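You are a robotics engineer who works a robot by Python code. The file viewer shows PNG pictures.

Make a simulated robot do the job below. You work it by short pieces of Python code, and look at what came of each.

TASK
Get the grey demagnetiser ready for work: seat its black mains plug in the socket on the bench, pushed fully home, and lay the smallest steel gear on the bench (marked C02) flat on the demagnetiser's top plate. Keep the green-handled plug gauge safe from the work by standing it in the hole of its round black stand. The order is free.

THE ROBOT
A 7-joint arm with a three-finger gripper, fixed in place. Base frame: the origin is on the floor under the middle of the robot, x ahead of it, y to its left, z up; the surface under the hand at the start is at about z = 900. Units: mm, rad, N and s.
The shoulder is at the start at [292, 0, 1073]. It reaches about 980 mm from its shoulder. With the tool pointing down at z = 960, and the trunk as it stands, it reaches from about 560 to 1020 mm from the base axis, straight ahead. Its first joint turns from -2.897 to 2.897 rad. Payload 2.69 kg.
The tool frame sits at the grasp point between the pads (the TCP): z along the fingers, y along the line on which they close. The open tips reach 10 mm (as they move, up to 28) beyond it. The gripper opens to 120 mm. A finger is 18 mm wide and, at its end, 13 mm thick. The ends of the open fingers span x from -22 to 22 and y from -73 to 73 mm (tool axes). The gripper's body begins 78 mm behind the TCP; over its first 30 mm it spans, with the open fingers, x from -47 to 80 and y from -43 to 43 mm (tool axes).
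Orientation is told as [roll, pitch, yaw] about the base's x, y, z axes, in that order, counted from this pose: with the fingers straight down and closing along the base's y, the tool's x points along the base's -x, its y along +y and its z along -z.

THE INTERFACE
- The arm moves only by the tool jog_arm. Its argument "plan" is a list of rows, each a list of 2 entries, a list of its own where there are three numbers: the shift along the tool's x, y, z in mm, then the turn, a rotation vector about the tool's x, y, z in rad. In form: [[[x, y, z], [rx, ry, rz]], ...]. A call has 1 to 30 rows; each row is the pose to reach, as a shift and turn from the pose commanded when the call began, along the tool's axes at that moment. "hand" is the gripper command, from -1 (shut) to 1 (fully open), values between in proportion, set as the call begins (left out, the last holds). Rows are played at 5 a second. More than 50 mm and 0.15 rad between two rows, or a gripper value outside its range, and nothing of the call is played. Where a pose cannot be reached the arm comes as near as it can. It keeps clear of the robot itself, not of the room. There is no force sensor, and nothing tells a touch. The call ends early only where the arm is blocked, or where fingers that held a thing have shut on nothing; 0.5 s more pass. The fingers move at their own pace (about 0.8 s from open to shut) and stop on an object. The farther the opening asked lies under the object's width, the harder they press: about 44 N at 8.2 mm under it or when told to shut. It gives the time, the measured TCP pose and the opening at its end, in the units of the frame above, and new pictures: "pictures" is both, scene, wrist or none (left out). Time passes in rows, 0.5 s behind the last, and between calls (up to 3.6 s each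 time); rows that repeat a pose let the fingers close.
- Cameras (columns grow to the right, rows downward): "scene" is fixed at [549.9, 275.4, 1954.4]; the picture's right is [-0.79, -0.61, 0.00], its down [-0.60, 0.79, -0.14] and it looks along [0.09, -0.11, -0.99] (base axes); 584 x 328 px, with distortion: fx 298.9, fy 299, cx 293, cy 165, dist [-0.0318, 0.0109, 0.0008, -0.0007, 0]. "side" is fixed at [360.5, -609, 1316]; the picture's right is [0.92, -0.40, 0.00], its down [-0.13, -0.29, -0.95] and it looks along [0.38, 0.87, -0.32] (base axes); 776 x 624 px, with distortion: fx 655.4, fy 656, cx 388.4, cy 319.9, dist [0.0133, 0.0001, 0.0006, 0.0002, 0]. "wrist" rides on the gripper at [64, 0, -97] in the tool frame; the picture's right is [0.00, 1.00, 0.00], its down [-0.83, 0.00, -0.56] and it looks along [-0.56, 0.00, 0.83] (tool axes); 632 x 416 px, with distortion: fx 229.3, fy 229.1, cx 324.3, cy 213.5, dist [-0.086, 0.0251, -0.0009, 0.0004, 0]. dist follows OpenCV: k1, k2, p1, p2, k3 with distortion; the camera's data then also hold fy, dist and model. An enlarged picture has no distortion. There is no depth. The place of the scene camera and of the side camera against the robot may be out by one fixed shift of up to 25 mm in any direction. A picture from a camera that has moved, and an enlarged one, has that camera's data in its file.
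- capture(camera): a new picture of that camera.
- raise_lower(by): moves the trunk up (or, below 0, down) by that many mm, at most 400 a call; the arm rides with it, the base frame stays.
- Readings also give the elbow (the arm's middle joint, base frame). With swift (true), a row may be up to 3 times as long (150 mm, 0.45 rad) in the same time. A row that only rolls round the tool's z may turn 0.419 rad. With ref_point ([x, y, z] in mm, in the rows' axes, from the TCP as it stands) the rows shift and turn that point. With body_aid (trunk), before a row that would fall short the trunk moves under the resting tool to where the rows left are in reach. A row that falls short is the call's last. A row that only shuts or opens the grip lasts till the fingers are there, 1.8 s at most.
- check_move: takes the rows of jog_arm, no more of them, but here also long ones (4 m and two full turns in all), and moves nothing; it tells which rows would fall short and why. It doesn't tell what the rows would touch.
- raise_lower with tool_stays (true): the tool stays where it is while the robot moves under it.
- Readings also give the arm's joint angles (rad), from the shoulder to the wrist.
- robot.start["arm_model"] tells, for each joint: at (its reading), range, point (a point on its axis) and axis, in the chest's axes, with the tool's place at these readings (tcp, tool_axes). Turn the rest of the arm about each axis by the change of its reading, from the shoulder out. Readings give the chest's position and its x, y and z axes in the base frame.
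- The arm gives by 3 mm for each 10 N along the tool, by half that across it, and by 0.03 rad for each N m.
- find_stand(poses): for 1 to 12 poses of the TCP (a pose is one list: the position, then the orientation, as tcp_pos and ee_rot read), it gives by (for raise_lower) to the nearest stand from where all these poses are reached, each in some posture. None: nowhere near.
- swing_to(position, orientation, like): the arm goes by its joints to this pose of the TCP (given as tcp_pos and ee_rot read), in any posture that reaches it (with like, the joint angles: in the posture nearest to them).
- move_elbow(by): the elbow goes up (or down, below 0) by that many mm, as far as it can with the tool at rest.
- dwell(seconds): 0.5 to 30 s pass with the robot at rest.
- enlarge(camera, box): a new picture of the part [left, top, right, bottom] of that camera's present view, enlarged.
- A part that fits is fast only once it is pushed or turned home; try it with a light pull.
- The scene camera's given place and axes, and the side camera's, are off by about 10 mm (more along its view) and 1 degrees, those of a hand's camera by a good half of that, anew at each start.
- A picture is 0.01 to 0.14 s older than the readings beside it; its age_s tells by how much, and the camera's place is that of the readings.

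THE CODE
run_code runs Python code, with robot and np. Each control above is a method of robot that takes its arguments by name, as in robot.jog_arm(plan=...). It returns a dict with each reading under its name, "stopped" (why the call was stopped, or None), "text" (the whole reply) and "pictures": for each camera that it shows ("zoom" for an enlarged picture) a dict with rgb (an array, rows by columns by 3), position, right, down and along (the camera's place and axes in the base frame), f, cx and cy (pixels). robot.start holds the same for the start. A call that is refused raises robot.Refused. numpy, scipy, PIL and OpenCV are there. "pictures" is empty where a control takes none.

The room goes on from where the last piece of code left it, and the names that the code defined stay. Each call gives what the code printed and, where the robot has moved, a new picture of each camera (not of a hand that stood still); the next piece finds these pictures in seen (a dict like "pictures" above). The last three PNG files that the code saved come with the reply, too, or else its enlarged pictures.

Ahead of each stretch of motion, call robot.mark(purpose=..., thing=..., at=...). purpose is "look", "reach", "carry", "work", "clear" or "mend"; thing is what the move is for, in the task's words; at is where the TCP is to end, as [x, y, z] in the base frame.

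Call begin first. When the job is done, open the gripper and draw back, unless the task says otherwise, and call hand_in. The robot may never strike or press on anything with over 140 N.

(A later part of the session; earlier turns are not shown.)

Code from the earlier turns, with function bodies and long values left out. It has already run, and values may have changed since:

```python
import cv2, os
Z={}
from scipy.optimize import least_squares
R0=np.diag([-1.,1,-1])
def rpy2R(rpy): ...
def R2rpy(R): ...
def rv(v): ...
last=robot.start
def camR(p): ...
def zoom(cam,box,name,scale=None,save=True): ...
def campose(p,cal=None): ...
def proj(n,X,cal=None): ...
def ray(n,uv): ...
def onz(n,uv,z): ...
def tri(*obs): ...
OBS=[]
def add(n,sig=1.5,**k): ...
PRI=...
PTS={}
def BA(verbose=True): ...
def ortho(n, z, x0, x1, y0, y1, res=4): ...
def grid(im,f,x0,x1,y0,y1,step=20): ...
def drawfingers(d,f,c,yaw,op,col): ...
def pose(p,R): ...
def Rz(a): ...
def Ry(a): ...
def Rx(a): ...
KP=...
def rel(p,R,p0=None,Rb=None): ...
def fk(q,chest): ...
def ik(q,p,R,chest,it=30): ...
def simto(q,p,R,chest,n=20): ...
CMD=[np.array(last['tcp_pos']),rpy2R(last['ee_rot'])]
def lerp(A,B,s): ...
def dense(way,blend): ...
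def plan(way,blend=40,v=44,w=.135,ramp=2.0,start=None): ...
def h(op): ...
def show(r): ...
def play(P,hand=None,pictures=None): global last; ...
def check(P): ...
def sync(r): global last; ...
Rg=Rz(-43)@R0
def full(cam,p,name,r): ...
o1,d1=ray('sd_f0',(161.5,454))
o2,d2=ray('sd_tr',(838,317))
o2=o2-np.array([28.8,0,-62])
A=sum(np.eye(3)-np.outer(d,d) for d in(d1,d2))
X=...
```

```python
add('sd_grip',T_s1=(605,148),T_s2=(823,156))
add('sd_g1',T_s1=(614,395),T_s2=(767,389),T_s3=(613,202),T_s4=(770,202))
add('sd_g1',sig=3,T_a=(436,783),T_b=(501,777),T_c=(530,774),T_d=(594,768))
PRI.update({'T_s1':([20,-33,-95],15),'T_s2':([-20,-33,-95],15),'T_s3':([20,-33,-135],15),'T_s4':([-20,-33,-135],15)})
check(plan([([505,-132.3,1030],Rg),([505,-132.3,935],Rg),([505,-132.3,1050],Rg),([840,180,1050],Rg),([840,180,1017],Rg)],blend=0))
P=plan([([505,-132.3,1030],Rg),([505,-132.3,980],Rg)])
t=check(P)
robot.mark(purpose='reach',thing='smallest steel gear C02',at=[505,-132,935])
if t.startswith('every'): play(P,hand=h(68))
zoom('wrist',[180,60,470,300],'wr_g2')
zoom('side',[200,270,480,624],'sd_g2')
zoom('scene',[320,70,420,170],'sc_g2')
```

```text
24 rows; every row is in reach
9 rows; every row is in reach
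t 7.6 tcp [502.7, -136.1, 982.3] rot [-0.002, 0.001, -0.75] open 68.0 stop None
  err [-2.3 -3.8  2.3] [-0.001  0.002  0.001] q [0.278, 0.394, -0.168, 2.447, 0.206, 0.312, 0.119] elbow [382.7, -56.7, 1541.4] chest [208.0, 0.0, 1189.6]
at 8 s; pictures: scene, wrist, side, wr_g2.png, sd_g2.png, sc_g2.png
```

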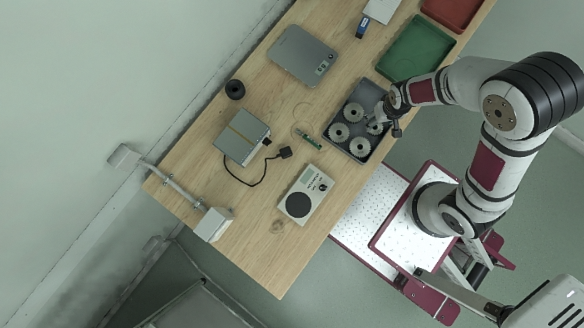

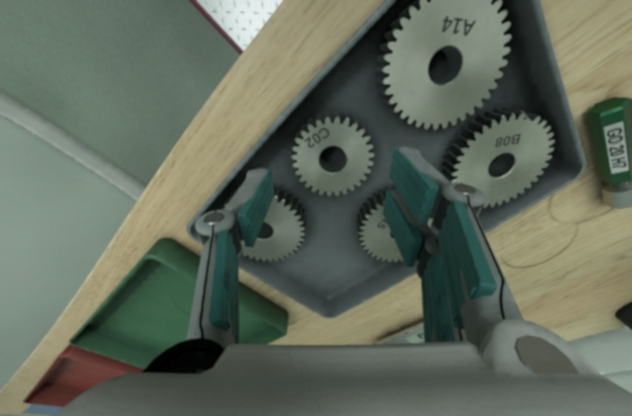

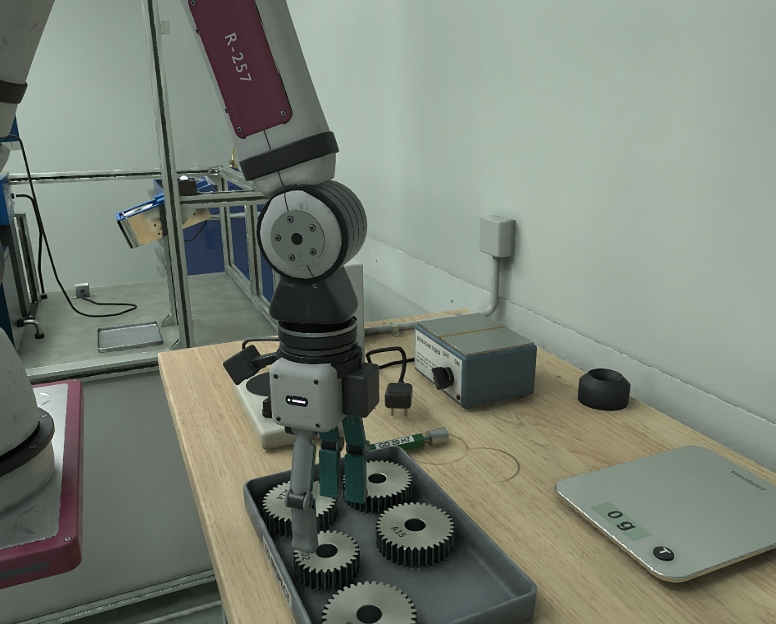

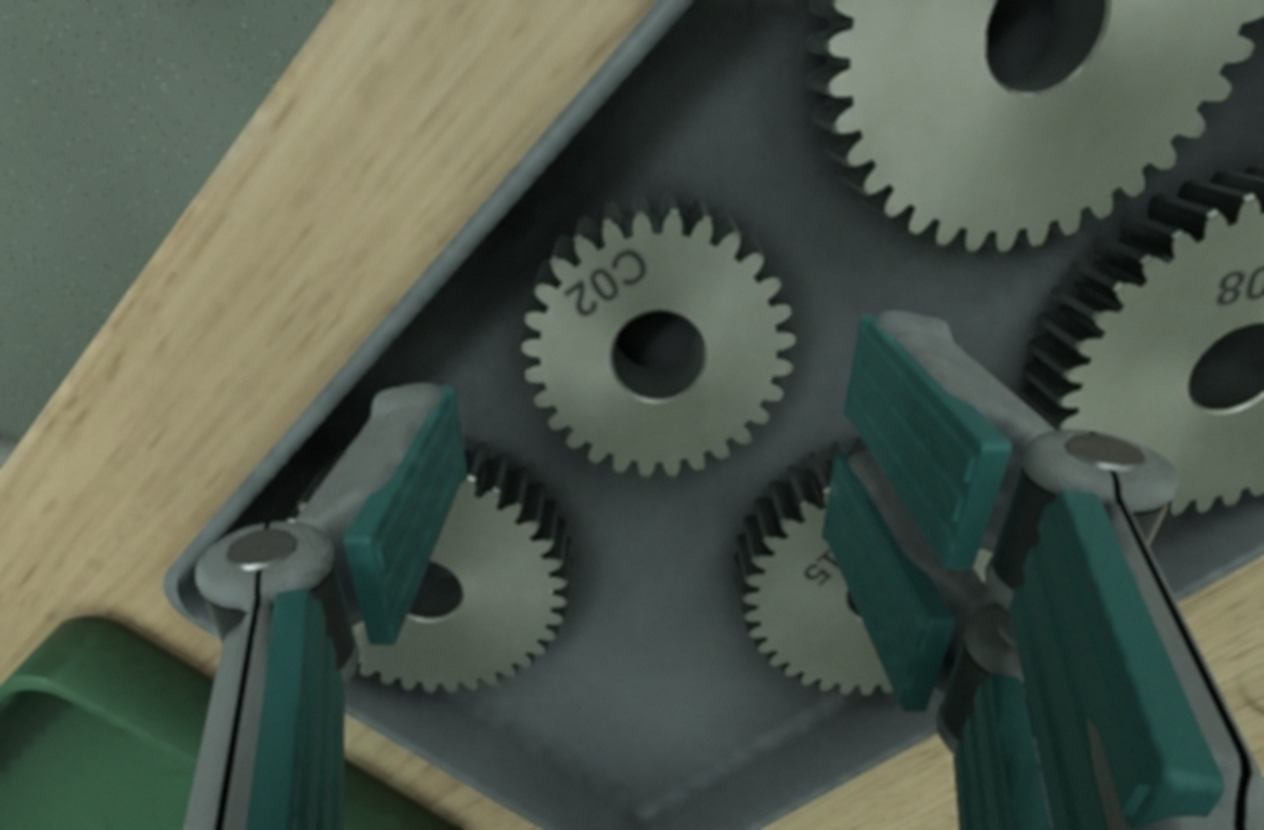

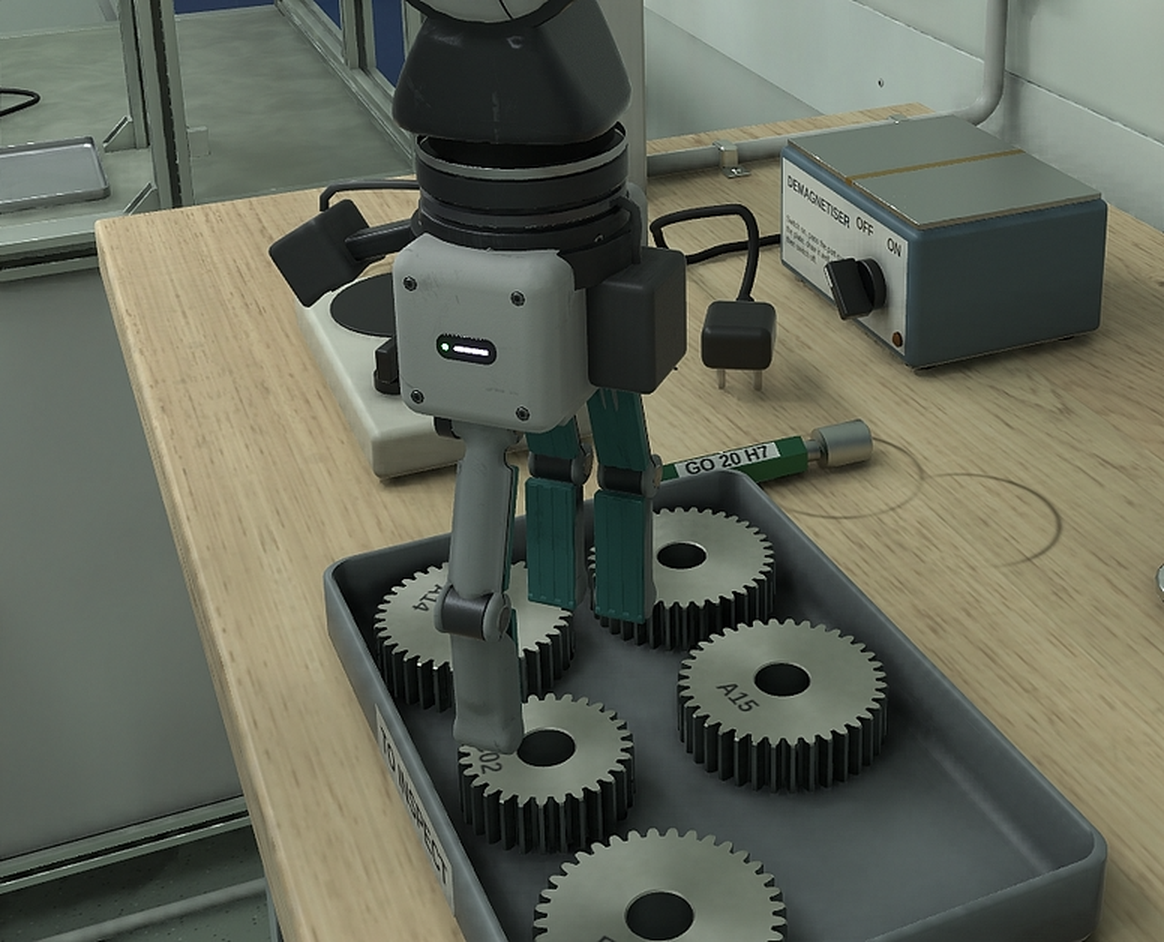

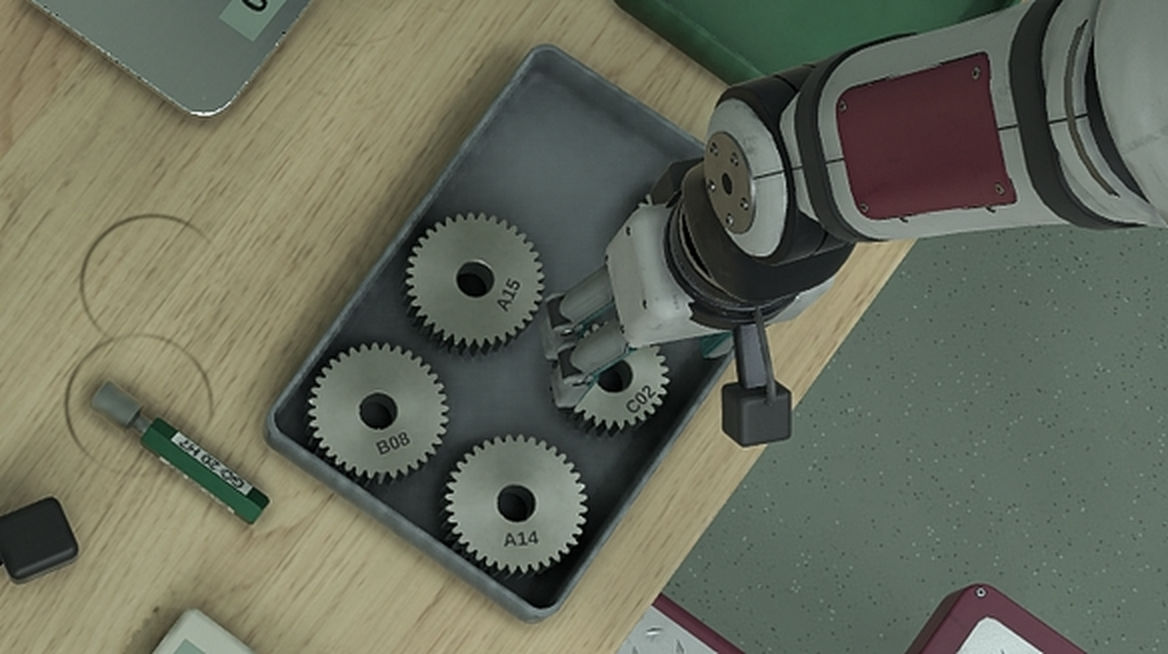

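```python
add('wr_g2',sig=2,C02=(658.5,357))
add('sd_g2',T_s1=(417,397),T_s2=(523,414),T_s3=(410,284),T_s4=(518,299))
add('sd_g2',sig=2.5,T_a68=(528,600),T_b68=(571,610),T_c68=(595,614),T_d68=(640,622))
add('wr_g2',sig=3,T_a68=(863,317),T_b68=(845,413),T_c68=(836,459),T_d68=(824,529),T_e68=(455,387),T_f68=(467,472))
full('wrist',seen['wrist'],'wr_f2',last)
def holefit(n,X,r=10,rng=.45):
    # centre of a dark round hole on a level plane, from edge points
    p=Z[n];g=cv2.GaussianBlur(p['rgb'].astype('f4').mean(2),(0,0),.6);E=[]
    for a in np.linspace(0,2*np.pi,48,endpoint=False):
        rr=np.linspace(r*(1-rng),r*(1+rng),61);Q=X+np.outer(rr,[np.cos(a),np.sin(a),0]);uv=(proj(n,Q)+.5)/p['scale']-.5
        v=cv2.remap(g,uv[None,:,0].astype('f4'),uv[None,:,1].astype('f4'),cv2.INTER_CUBIC)[0]
        m=(np.median(v[:10])+np.median(v[-10:]))/2;i=np.argmax(v>m);E.append(Q[i])
    E=np.array(E)[:,:2];S=least_squares(lambda c:np.linalg.norm(E-c[:2],axis=1)-c[2],[X[0],X[1],r],loss='soft_l1',f_scale=.2)
    return S.x,proj(n,np.r_[S.x[:2],X[2]])
for a in ('A14','B08','C02'):
    c,uv=holefit('wr_f2',PTS[a]);print(a,c,uv)
    if a!='C02': add('wr_f2',sig=.7,**{a:uv})
BA()
b=(440,600,-210,-50)
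im,f=ortho('wr_g2',PTS['C02'][2],*b,res=6);I,d=grid(im,f,*b)
drawfingers(d,f,PTS['C02'],np.radians(-43),68,(255,255,0))
I.save('o1.png')
print('rim',tri(('sd_g2',(1098,848)),('sc_g2',(541,48))))
```

```text
A14 [504.361 -43.722   9.905] [450.975  57.752]
B08 [589.822 -40.514   9.552] [509.555 162.513]
C02 [ 503.541 -130.404    9.666] [332.502 158.848]
scene [ 1.444 -6.314 16.308  0.006 -0.006  0.003] [5.018 5.08  2.638 0.005 0.004 0.005]
side [ 1.296  9.015 -7.059  0.002 -0.002  0.01 ] [2.759 1.147 0.849 0.002 0.005 0.002]
wrist [-4.644  3.097  1.575 -0.001  0.008  0.004] [0.692 0.553 0.788 0.002 0.003 0.004]
A14 [505.  -42.4 921.2] [0.6 0.6 0.8]
A15 [ 594.7 -130.7  921.2] [0.6 0.7 0.8]
B07 [ 510.5 -220.2  921.2] [0.7 0.6 0.8]
B08 [593.4 -39.3 921.1] [0.7 0.7 0.8]
C02 [ 504.4 -131.8  921.3] [0.5 0.6 0.8]
T_a [21.5 60.4  9.9] [0.5 0.7 0.6]
T_a68 [21.6 36.4 26.5] [0.7 0.8 1.2]
T_b [ 3.7 60.3 10. ] [0.6 0.7 0.6]
T_b68 [ 4.5 36.2 26.7] [0.7 0.8 1.2]
T_c [-4.6 60.2 10.1] [0.6 0.7 0.6]
T_c68 [-4.6 36.1 26.4] [0.7 0.8 1.2]
T_d [-22.4  60.   10.3] [0.6 0.7 0.6]
T_d68 [-20.8  36.7  27.1] [0.8 0.8 1.1]
T_e [  9.1 -60.8   9.7] [0.8 0.8 0.9]
T_e68 [  7.2 -33.   30.9] [0.7 0.7 0.3]
T_f [ -8.4 -60.9   9.9] [0.8 0.8 0.9]
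T_f68 [ 37.  -13.1 -54.1] [0.5 0.6 0.3]
T_s1 [ 15.5 -42.1 -92.3] [0.7 0.7 0.6]
T_s2 [-18.8 -41.9 -92.2] [0.7 0.7 0.6]
T_s3 [  15.5  -42.2 -128.9] [0.7 0.7 0.6]
T_s4 [ -18.8  -42.3 -128.8] [0.7 0.7 0.6]
d00 [786.9 105.9 982.3] [1.4 1.8 1.1]
d01 [787.2 258.5 982.3] [2.1 2.  1.1]
d10 [898.5 105.5 982.2] [1.6 2.3 1.1]
d11 [898.7 258.3 982.2] [2.2 2.4 1.1]
hf [692.8 463.9 997.2] [3.1 2.1 1.3]
hn [692.8 444.7 997.2] [3.  2.1 1.3]
s1 [729.9 399.9 900.9] [2.7 2.  1.4]
s2 [832.7 435.1 900.6] [3.  2.4 1.5]
stand [987.5  54.5 935.7] [1.5 2.6 1.2]
res wr_tr s1 [0.6 3.1]
cost 19.211223239841786 110
rim (array([ 642.186, -257.284,  928.372]), [0.27, 0.27])
at 8 s; pictures: o1.png
```

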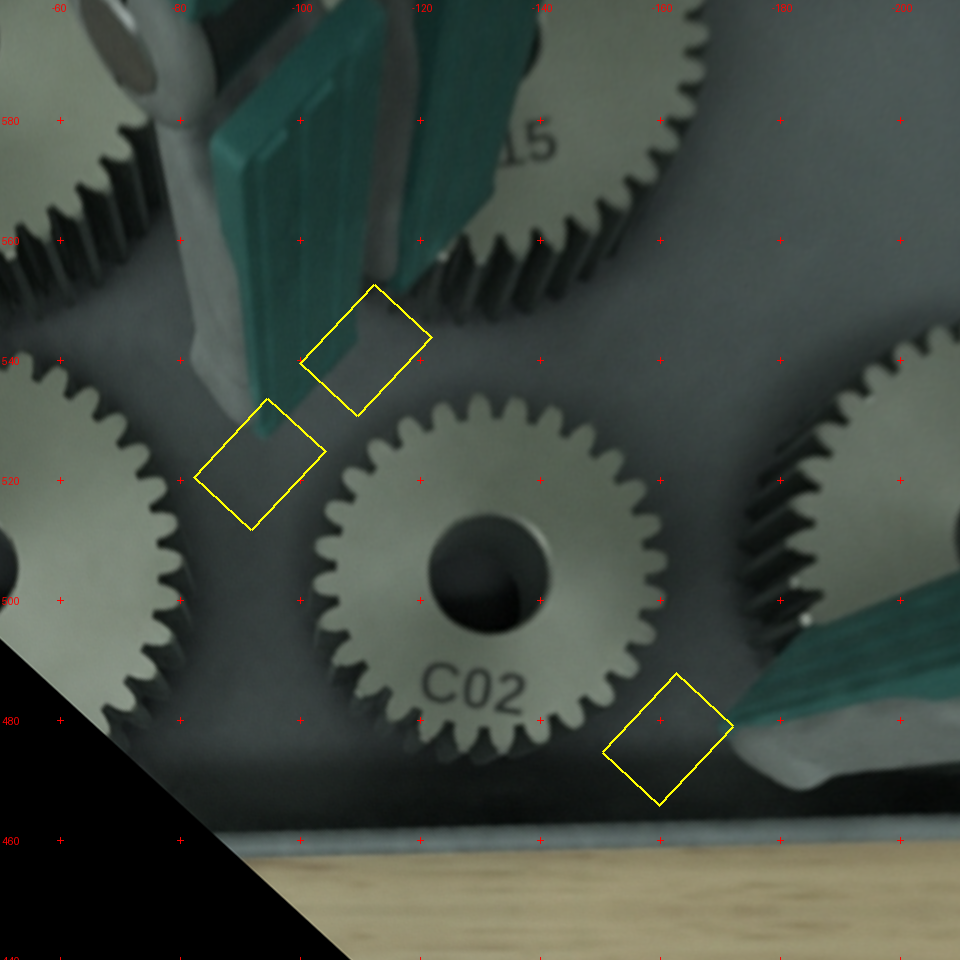

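```python
def toolray(n,uv):
    o,d=ray(n,uv);p=Z[n];return p['tR'].T@(o-p['tp']),p['tR'].T@d
def ontool(n,uv,ax,val):
    o,d=toolray(n,uv);return o+d*(val-o[ax])/d[ax]
e=ontool('wr_g2',(455,387),2,26.7);f_=ontool('wr_g2',(467,472),2,26.7);print(e,f_)
OBS[:]=[o for o in OBS if o[1] not in('T_e68','T_f68')]
mid=(36.3+(e[1]+f_[1])/2)/2;print('mid',mid)
def resync(): CMD[:]=[np.array(last['tcp_pos']),rpy2R(last['ee_rot'])]
resync()
G=PTS['C02']+Rg@np.array([-.3,.8-mid,0]);G[2]=933.5;print(G)
P=plan([(G+[0,0,25],Rg),(G,Rg)],blend=8,v=16,ramp=1.5)
if check(P).startswith('every'): ok=play(P)
zoom('wrist',[180,60,470,300],'wr_g3')
zoom('side',[230,440,440,624],'sd_g3')
```

```text
[  8.938 -32.043  26.7  ] [ -7.811 -31.86   26.7  ]
mid 2.174036738885283
[ 503.701 -132.972  933.5  ]
5 rows; every row is in reach
t 9.1 tcp [506.8, -131.5, 935.0] rot [-0.004, 0.001, -0.75] open 68.0 stop None
  err [3.1 1.5 1.5] [-0.002  0.004  0.001] q [0.337, 0.538, -0.086, 2.447, 0.255, 0.168, 0.087] elbow [427.1, -76.9, 1507.9] chest [208.1, 0.0, 1189.6]
at 9 s; pictures: scene, wrist, side, wr_g3.png, sd_g3.png
```

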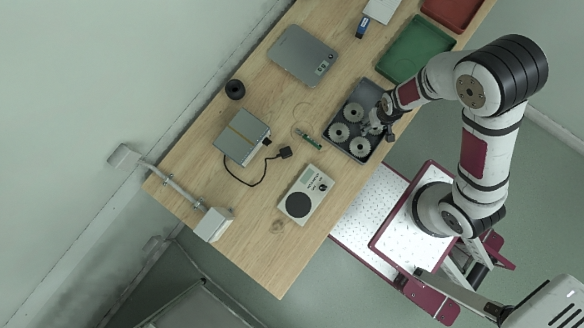

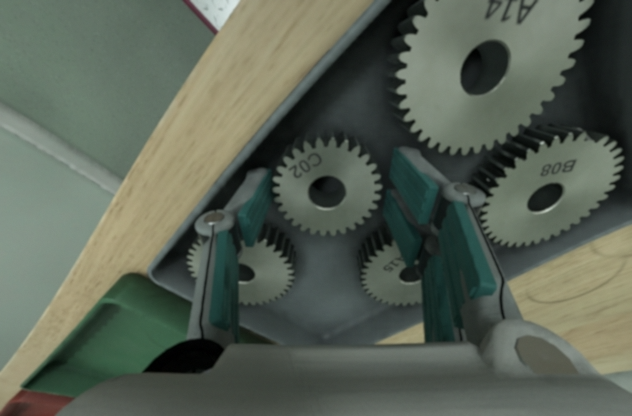

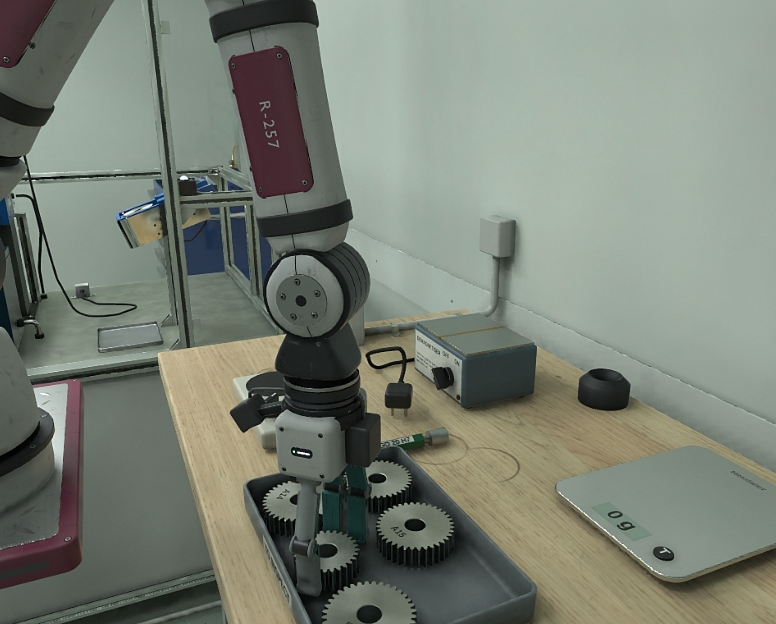

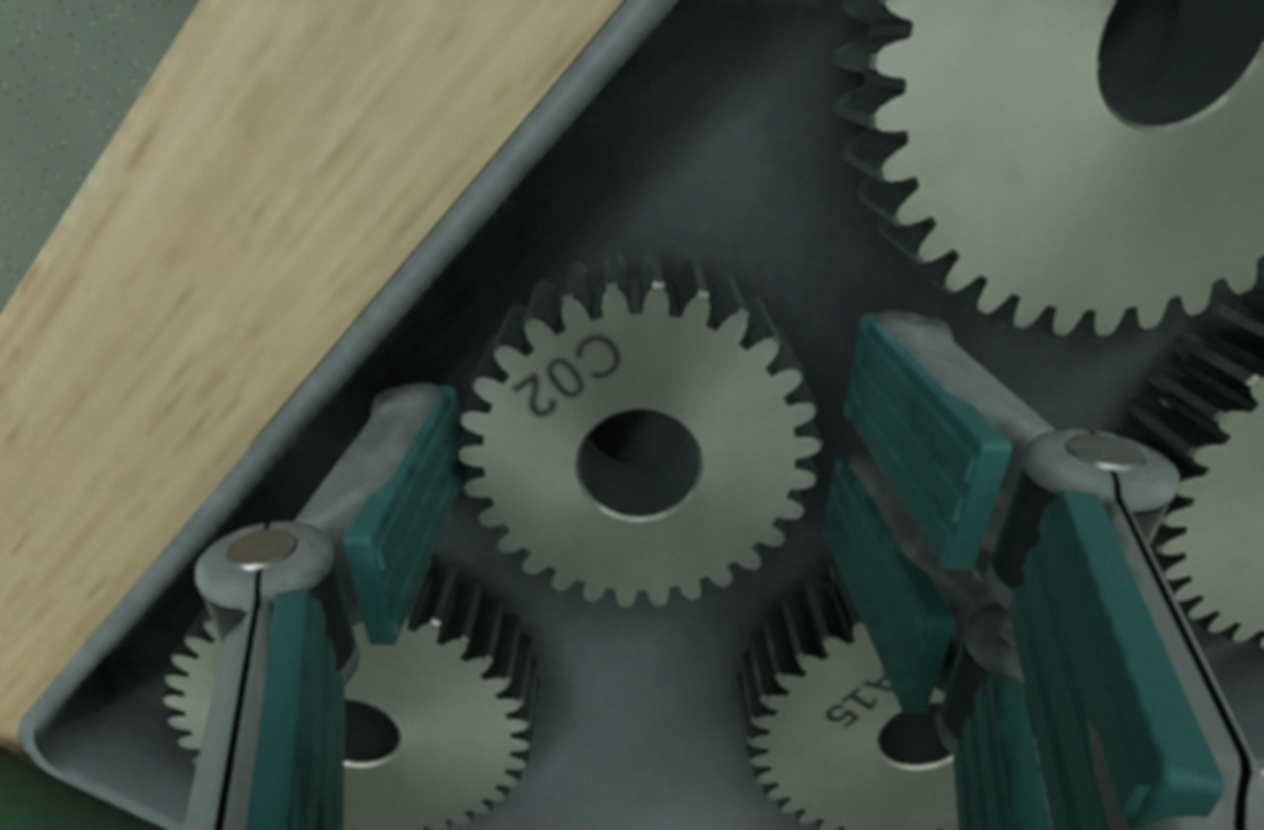

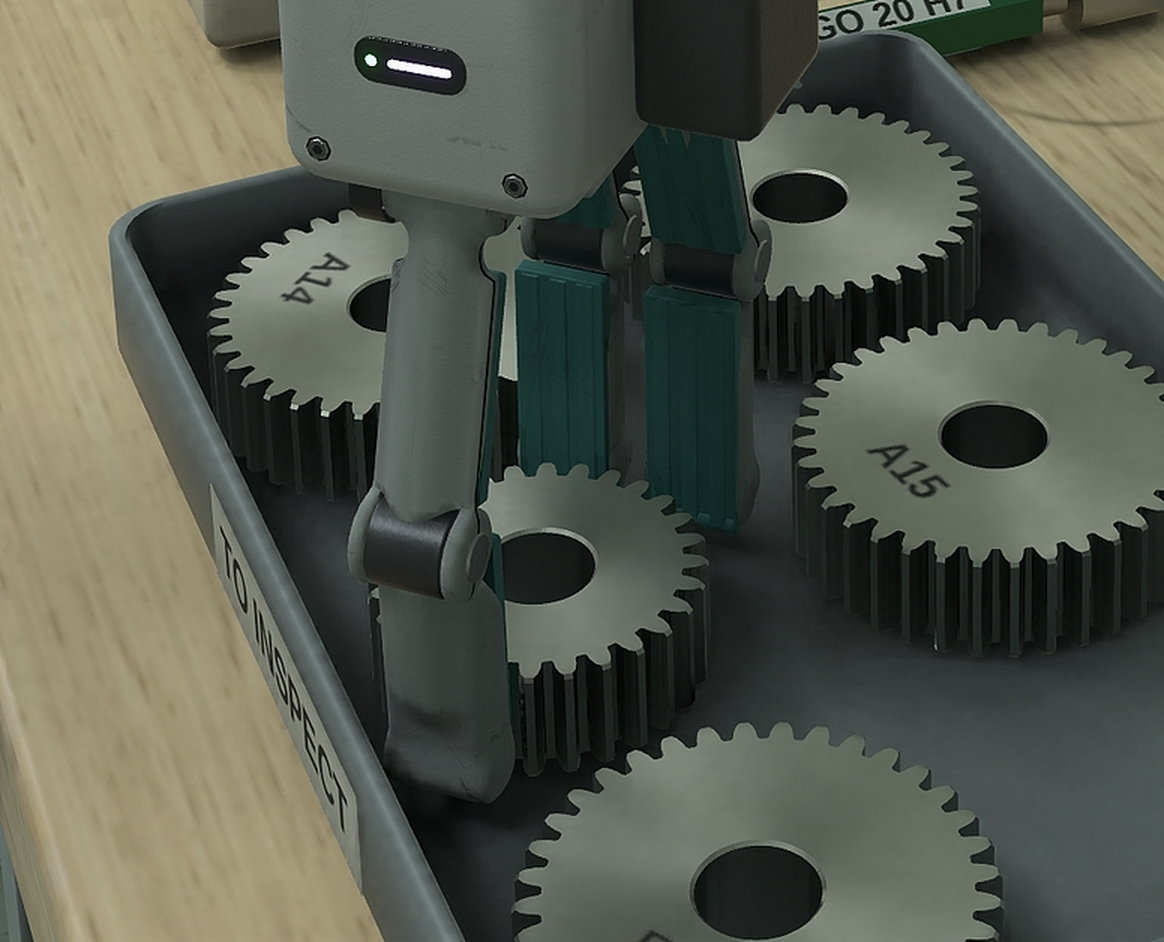

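```python
add('wr_g3',sig=2,C02=(639,463));add('sd_g3',T_s1=(318,148),T_s2=(514,186))
T=onz('sd_gears',(432,673),921.3);o,d=ray('sd_gears',(435,769));s=np.linalg.norm((T-o)[:2])/np.linalg.norm(d[:2]);print('gear bottom',o+s*d)
play([(CMD[0]+Rg@np.array([1,-1.5,1.5]),Rg)],hand=-1)
zg=last['tcp_pos'][2]
if 52<last['opening']<63:
    robot.mark(purpose='carry',thing='smallest steel gear C02',at=[843,182,1017])
    P=plan([(np.r_[CMD[0][:2],1045],Rg),([841,182,1075],R0),([841,182,1030],R0)],blend=[55,35])
    if check(P).startswith('every'): play(P)
    zoom('side',[400,230,560,380],'sd_p1')
    zoom('wrist',[120,0,560,300],'wr_p1')
```

```text
gear bottom [ 493.807 -159.025  901.103]
t 9.9 tcp [504.6, -131.4, 934.8] rot [0.003, 0.0, -0.75] open 59.2 stop None
  err [2.7 2.  2.8] [ 0.002 -0.002  0.001] q [0.353, 0.538, -0.073, 2.452, 0.258, 0.157, 0.08] elbow [424.6, -81.8, 1504.2] chest [208.0, -0.1, 1189.6]
16 rows; every row is in reach
t 14.0 tcp [843.8, 185.0, 1031.9] rot [0.003, 0.0, 0.001] open 59.2 stop None
  err [2.8 3.  1.9] [0.003 0.    0.001] q [-0.271, 0.92, 0.021, 1.14, -0.014, 1.08, 0.29] elbow [528.9, 90.5, 1399.8] chest [208.3, 0.6, 1190.7]
at 14 s; pictures: scene, wrist, side, sd_p1.png, wr_p1.png
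```

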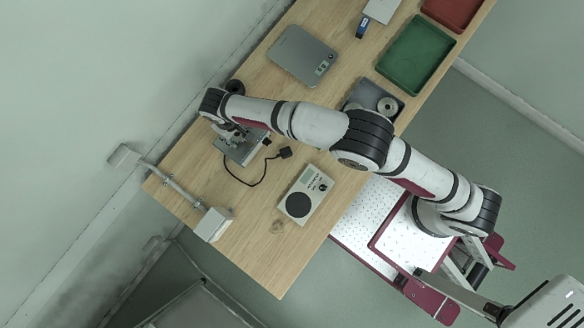

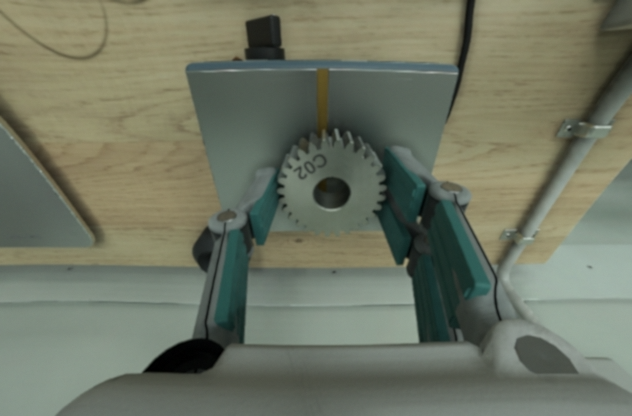

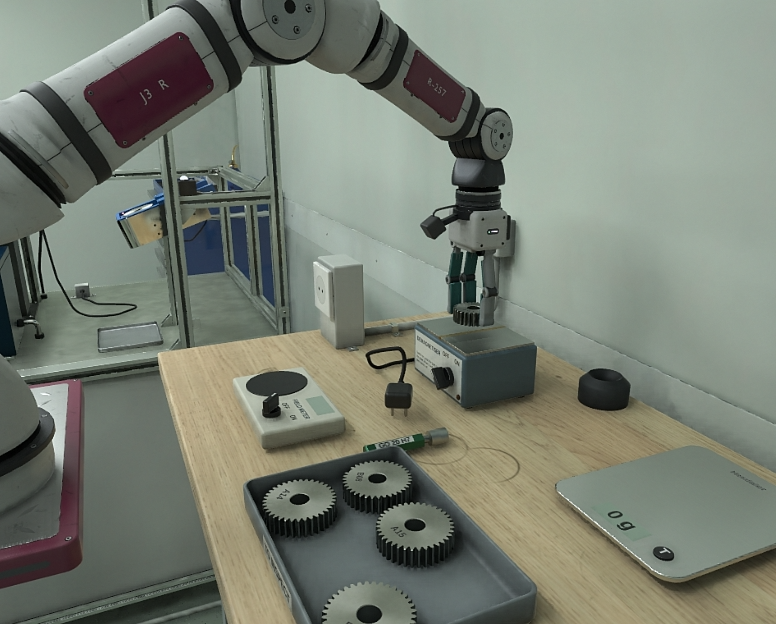

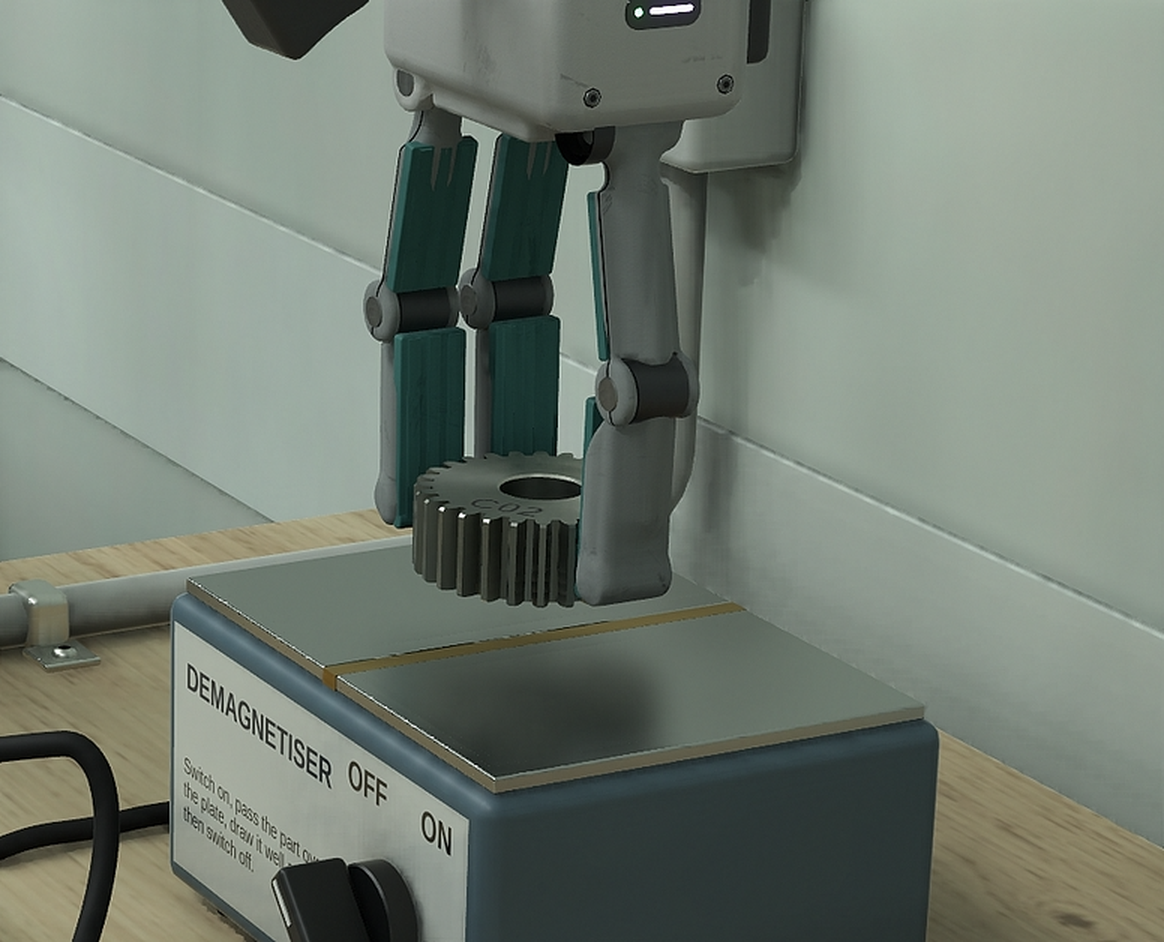

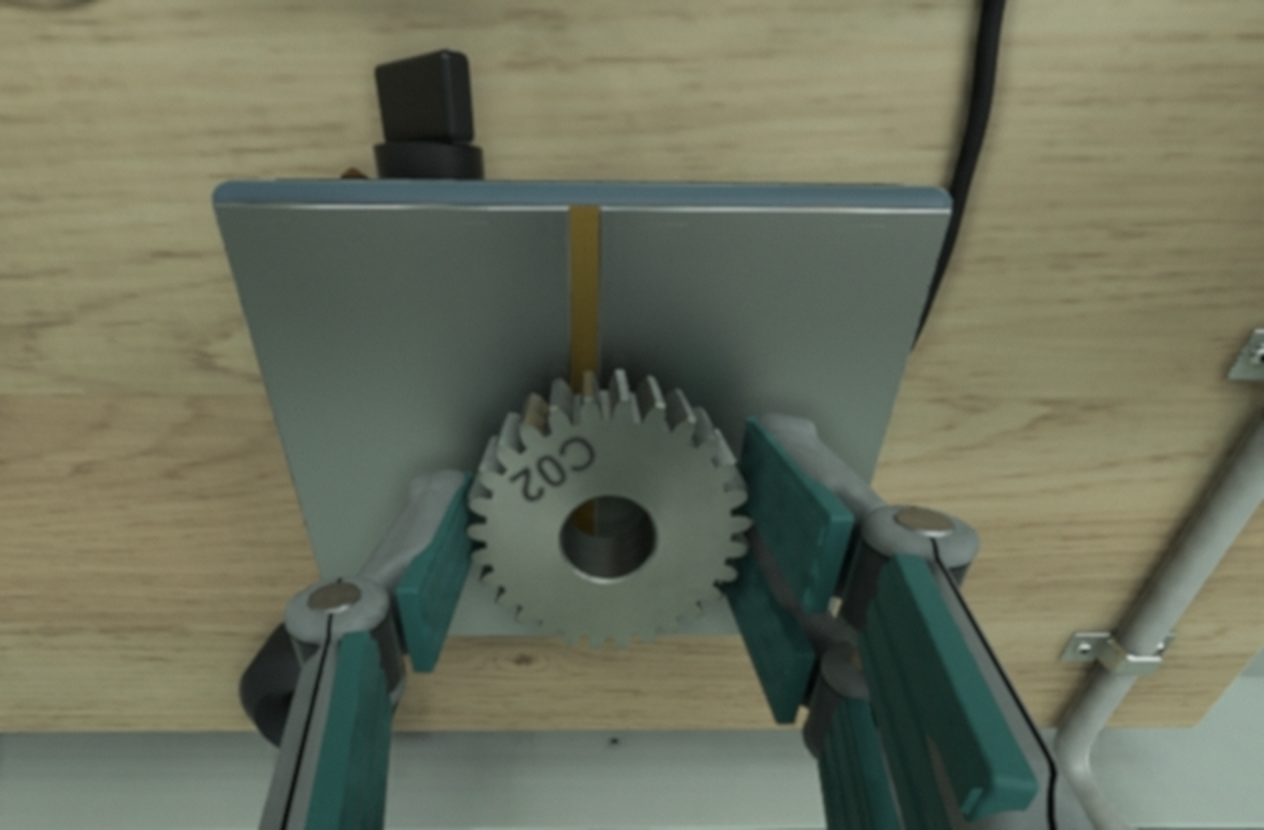

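```python
CMD[0]=CMD[0]+np.array([2.8,2.2,2.0])
add('sd_p1',sig=2,T_s1=(592,98),T_s2=(725,83))
add('wr_p1',sig=4,d00=(223,208),d01=(945,211))
zoom('wrist',[520,90,630,170],'wr_p1b')
BA(False);print(PTS['d00'],PTS['d11'],PTS['C02'],proj('wr_p1b',PTS['s2']))
zt=PTS['d00'][2]+zg-(PTS['C02'][2]-20.1)-.4;print(zt)
play(plan([([843,182,zt],R0)],v=7,ramp=1.5))
zoom('side',[425,280,525,360],'sd_p2')
```

```text
[785.66  104.48  984.076] [896.996 256.161 984.178] [ 504.54  -132.125  922.607] [594.55  412.457]
1015.9690221172741
t 15.1 tcp [840.9, 181.6, 1016.9] rot [0.003, 0.0, 0.001] open 59.2 stop None
  err [-2.1 -0.4  0.9] [0.003 0.    0.001] q [-0.267, 0.934, 0.021, 1.161, -0.016, 1.047, 0.286] elbow [535.6, 88.0, 1396.0] chest [208.3, 0.6, 1190.7]
at 15 s; pictures: scene, wrist, side, wr_p1b.png, sd_p2.png
```

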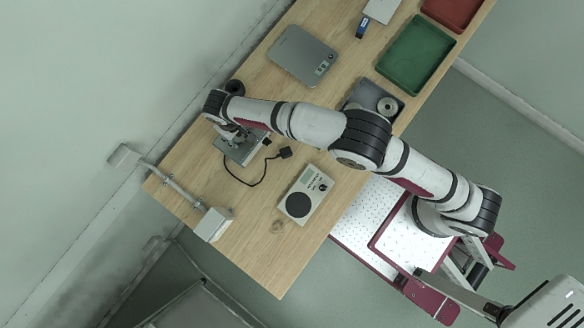

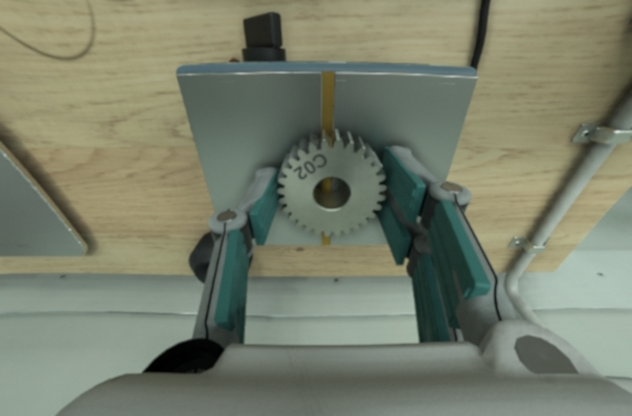

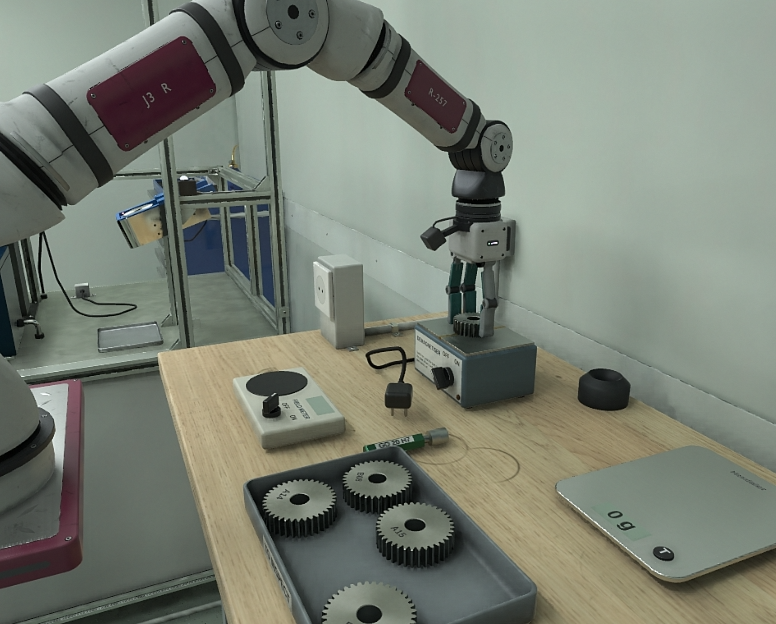

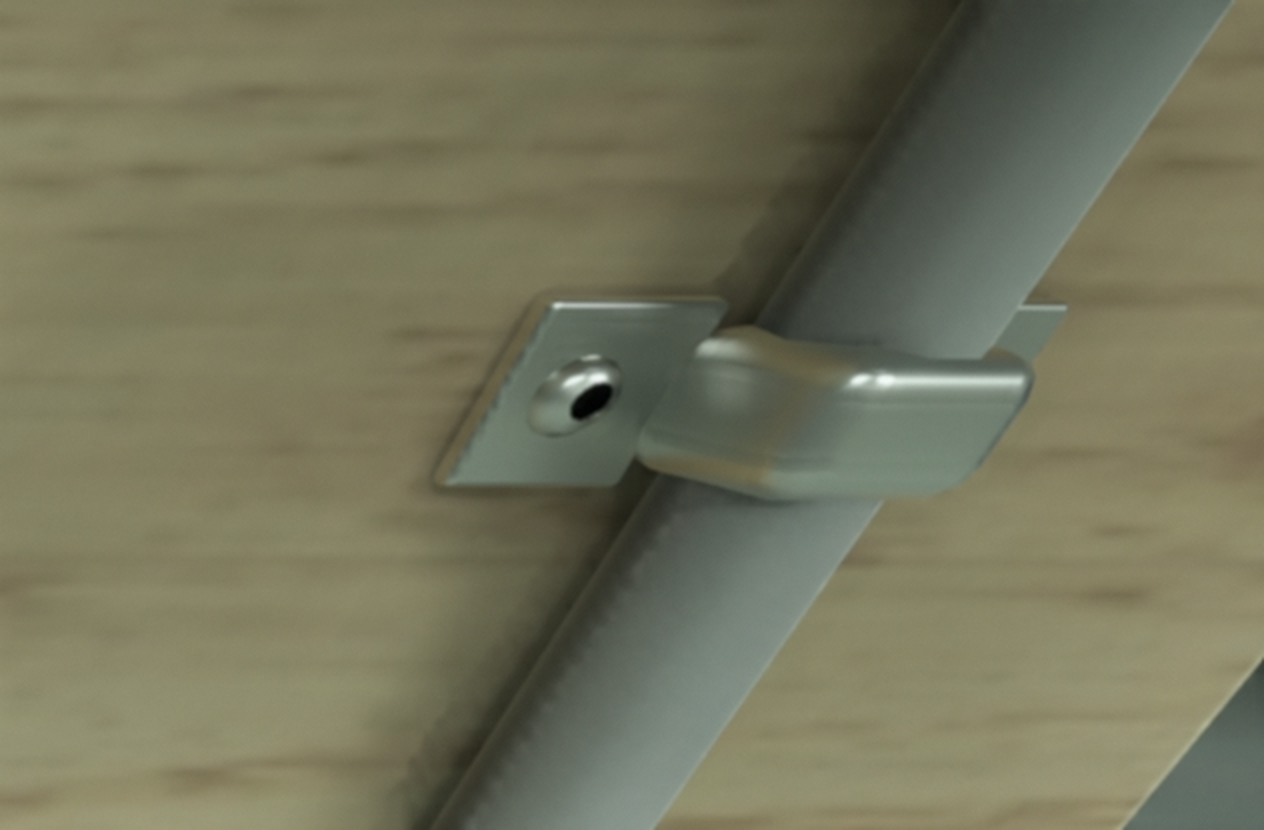

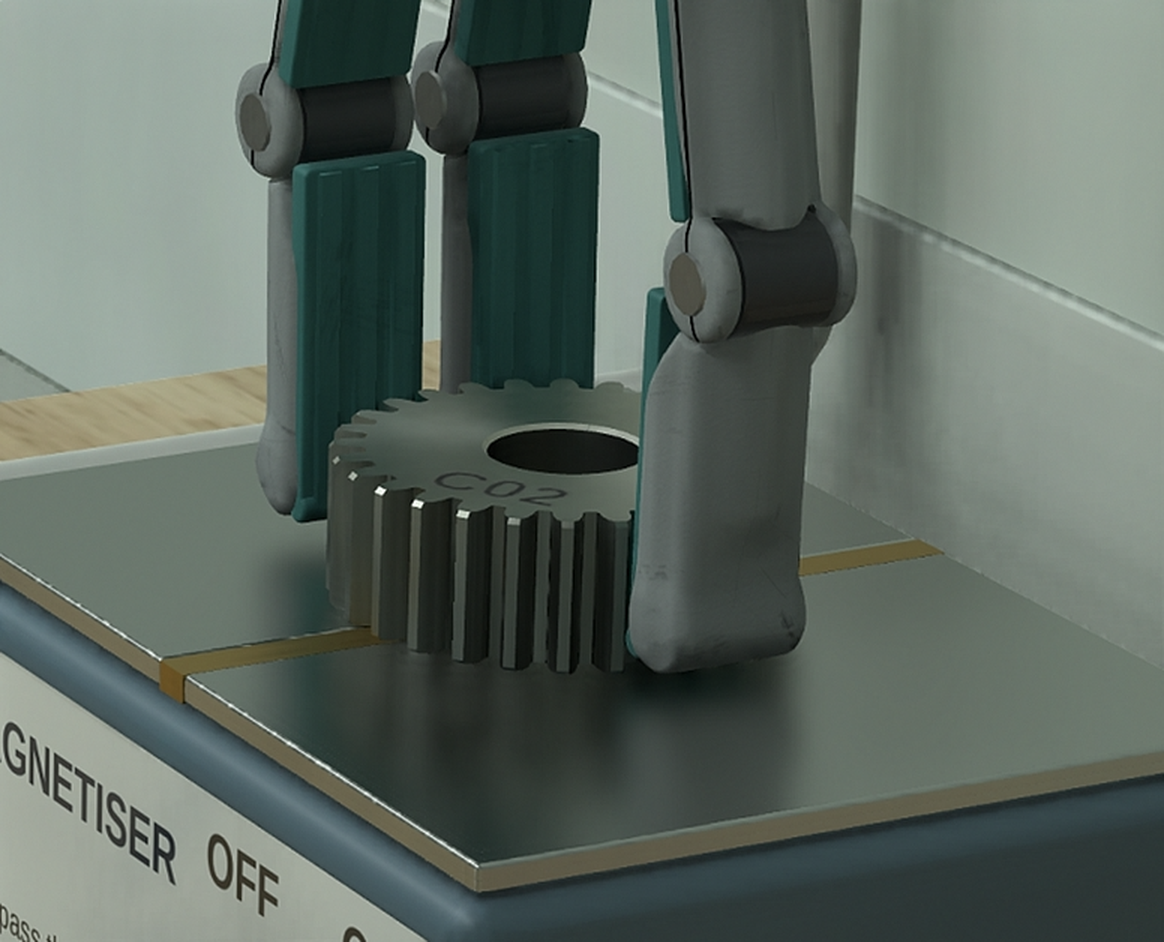

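```python
add('wr_p1b',sig=8,s2=(591,401))
BA()
for uv in [(428,652),(465,662),(514,669),(563,672)]:
    X=onz('sd_p2',uv,PTS['d00'][2]);print(X,np.linalg.norm(X[:2]-[841,183]))
print('gear centre',tri(('sd_p2',(567,447)),('wr_p1',(608,539))), ontool('wr_p1',(608,539),2,12.5), ontool('sd_p2',(567,447),1,1.5))
# gauge: top ridge ends of the handle
A=tri(('sd_gauge',(759,454)),('sc_plug',(768,123)));B=tri(('sd_gauge',(175,579)),('sc_plug',(988,295)));print(A,B)
for uv in [(659,64),(729,111),(761,139),(984,303)]: print(onz('sc_plug',uv,909))
print(onz('wr_0b',(928,786),909),onz('wr_0b',(989,530),909))
```

```text
scene [ 4.762 -4.866 20.866  0.009 -0.007  0.004] [3.646 4.641 1.662 0.005 0.003 0.001]
side [ 0.613  9.515 -5.458  0.004 -0.002  0.009] [0.565 0.78  0.734 0.001 0.001 0.001]
wrist [-4.311  3.253  1.328 -0.001  0.007  0.004] [0.513 0.511 0.637 0.001 0.001 0.001]
A14 [505.1 -42.8 922.4] [0.5 0.4 0.7]
A15 [ 594.6 -130.9  922.4] [0.6 0.5 0.7]
B07 [ 510.6 -220.1  922.4] [0.6 0.5 0.7]
B08 [593.2 -39.7 922.4] [0.5 0.5 0.7]
C02 [ 504.5 -132.2  922.7] [0.5 0.5 0.7]
T_a [21.5 60.7 10. ] [0.5 0.7 0.6]
T_a68 [21.6 36.5 25.9] [0.6 0.7 1.2]
T_b [ 3.9 60.6 10.1] [0.5 0.7 0.6]
T_b68 [ 4.5 36.4 26. ] [0.7 0.8 1.2]
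T_c [-4.4 60.4 10.1] [0.6 0.7 0.6]
T_c68 [-4.5 36.2 25.8] [0.7 0.8 1.1]
T_d [-22.2  60.3  10.2] [0.6 0.7 0.6]
T_d68 [-20.7  36.8  26.5] [0.8 0.8 1.1]
T_e [  9.  -60.8   9.6] [0.7 0.8 0.9]
T_f [ -8.5 -60.8   9.9] [0.8 0.8 0.9]
T_s1 [ 16.6 -42.6 -91.7] [0.5 0.6 0.6]
T_s2 [-17.5 -42.6 -91.6] [0.5 0.6 0.6]
T_s3 [  15.9  -41.4 -128.5] [0.5 0.7 0.6]
T_s4 [ -18.3  -41.5 -128.5] [0.5 0.7 0.6]
d00 [785.6 104.4 984.1] [0.5 0.7 0.7]
d01 [785.6 255.7 984.2] [0.6 0.8 0.7]
d10 [896.6 103.9 984.2] [0.7 0.8 0.7]
d11 [896.8 255.9 984.2] [0.7 0.9 0.7]
hf [691.7 460.2 999. ] [0.6 1.1 0.9]
hn [691.7 441.  999. ] [0.6 1.  0.9]
s1 [728.9 396.5 903.3] [0.6 1.  0.9]
s2 [831.  431.3 903.3] [0.7 1.1 1. ]
stand [985.2  53.1 938.1] [0.8 0.9 0.9]
res wr_tr s1 [1.  3.4]
res sd_g1 T_s1 [0.  3.6]
res sd_g1 T_s2 [-0.5  4. ]
res wr_g2 C02 [-3.2  3.3]
res sd_g2 T_s1 [-3.7  2.7]
res sd_g2 T_s2 [-4.3  3.2]
res wr_f2 B08 [0.5 1.2]
res wr_g3 C02 [ 1.  -4.6]
res wr_p1 d00 [-6.1  2.6]
res wr_p1 d01 [6.6 4.7]
cost 44.37942295483475 128
[817.754 172.674 984.082] 25.436017748466693
[820.096 167.448 984.082] 26.05428290940248
[824.341 162.59  984.082] 26.345986086235797
[829.318 159.035 984.082] 26.66080505583039
gear centre (array([ 847.868,  185.893, 1004.406]), [2.65, 2.65]) [ 1.33  -0.761 12.5  ] [-2.544  1.5   12.28 ]
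(array([685.769,  37.334, 918.808]), [0.29, 0.29]) (array([611.447,  39.181, 918.316]), [0.72, 0.72])
[720.98   39.726 909.   ]
[697.825  38.732 909.   ]
[686.178  39.734 909.   ]
[610.862  39.757 909.   ]
[725.313  42.93  909.   ] [610.806  39.032 909.   ]
at 15 s; pictures: none, as the robot has not moved
```

```python
play([(CMD[0]+[0,0,-2.2],R0)])
robot.mark(purpose='clear',thing='smallest steel gear C02',at=[842,182,1050])
p0=CMD[0].copy()
play([(p0,R0)]+plan([(p0+[0,0,36],R0)],v=25,ramp=1.5),hand=h(76))
Ra=Ry(-8)@R0
GA=np.array([641,39.3,909.])-Ra[:,2]*22.5;print(GA)
robot.mark(purpose='reach',thing='green-handled plug gauge',at=[float(v) for v in GA])
P=plan([([760,120,1070],Ry(-3)@R0),(GA+[0,0,105],Ra),(GA+[0,0,42],Ra)],blend=[50,45])
if check(P).startswith('every'): play(P,hand=h(31))
zoom('wrist',[220,60,440,280],'wr_a1')
zoom('side',[320,270,500,470],'sd_a1')
zoom('scene',[215,100,335,180],'sc_a1')
```

```text
t 15.6 tcp [841.3, 181.8, 1016.9] rot [0.001, 0.0, 0.001] open 59.2 stop None
  err [-1.7 -0.2  3.1] [0.001 0.    0.001] q [-0.267, 0.935, 0.019, 1.155, -0.016, 1.049, 0.288] elbow [535.8, 88.0, 1392.6] chest [208.0, 0.5, 1190.8]
t 17.1 tcp [841.7, 182.0, 1050.1] rot [0.001, 0.0, 0.001] open 75.2 stop None
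  err [-1.3  0.   0.3] [0.001 0.    0.001] q [-0.267, 0.895, 0.021, 1.134, -0.016, 1.112, 0.288] elbow [526.1, 88.3, 1404.0] chest [208.2, 0.6, 1190.7]
[637.869  39.3   931.281]
9 rows; every row is in reach
t 19.9 tcp [637.1, 38.0, 973.9] rot [-0.003, -0.138, 0.001] open 30.4 stop None
  err [-0.8 -1.3  0.6] [-0.003  0.002  0.001] q [-0.105, 0.515, -0.009, 2.225, -0.037, 0.262, 0.133] elbow [433.9, 26.2, 1513.3] chest [208.0, 0.3, 1190.7]
at 20 s; pictures: scene, wrist, side, wr_a1.png, sd_a1.png, sc_a1.png
```

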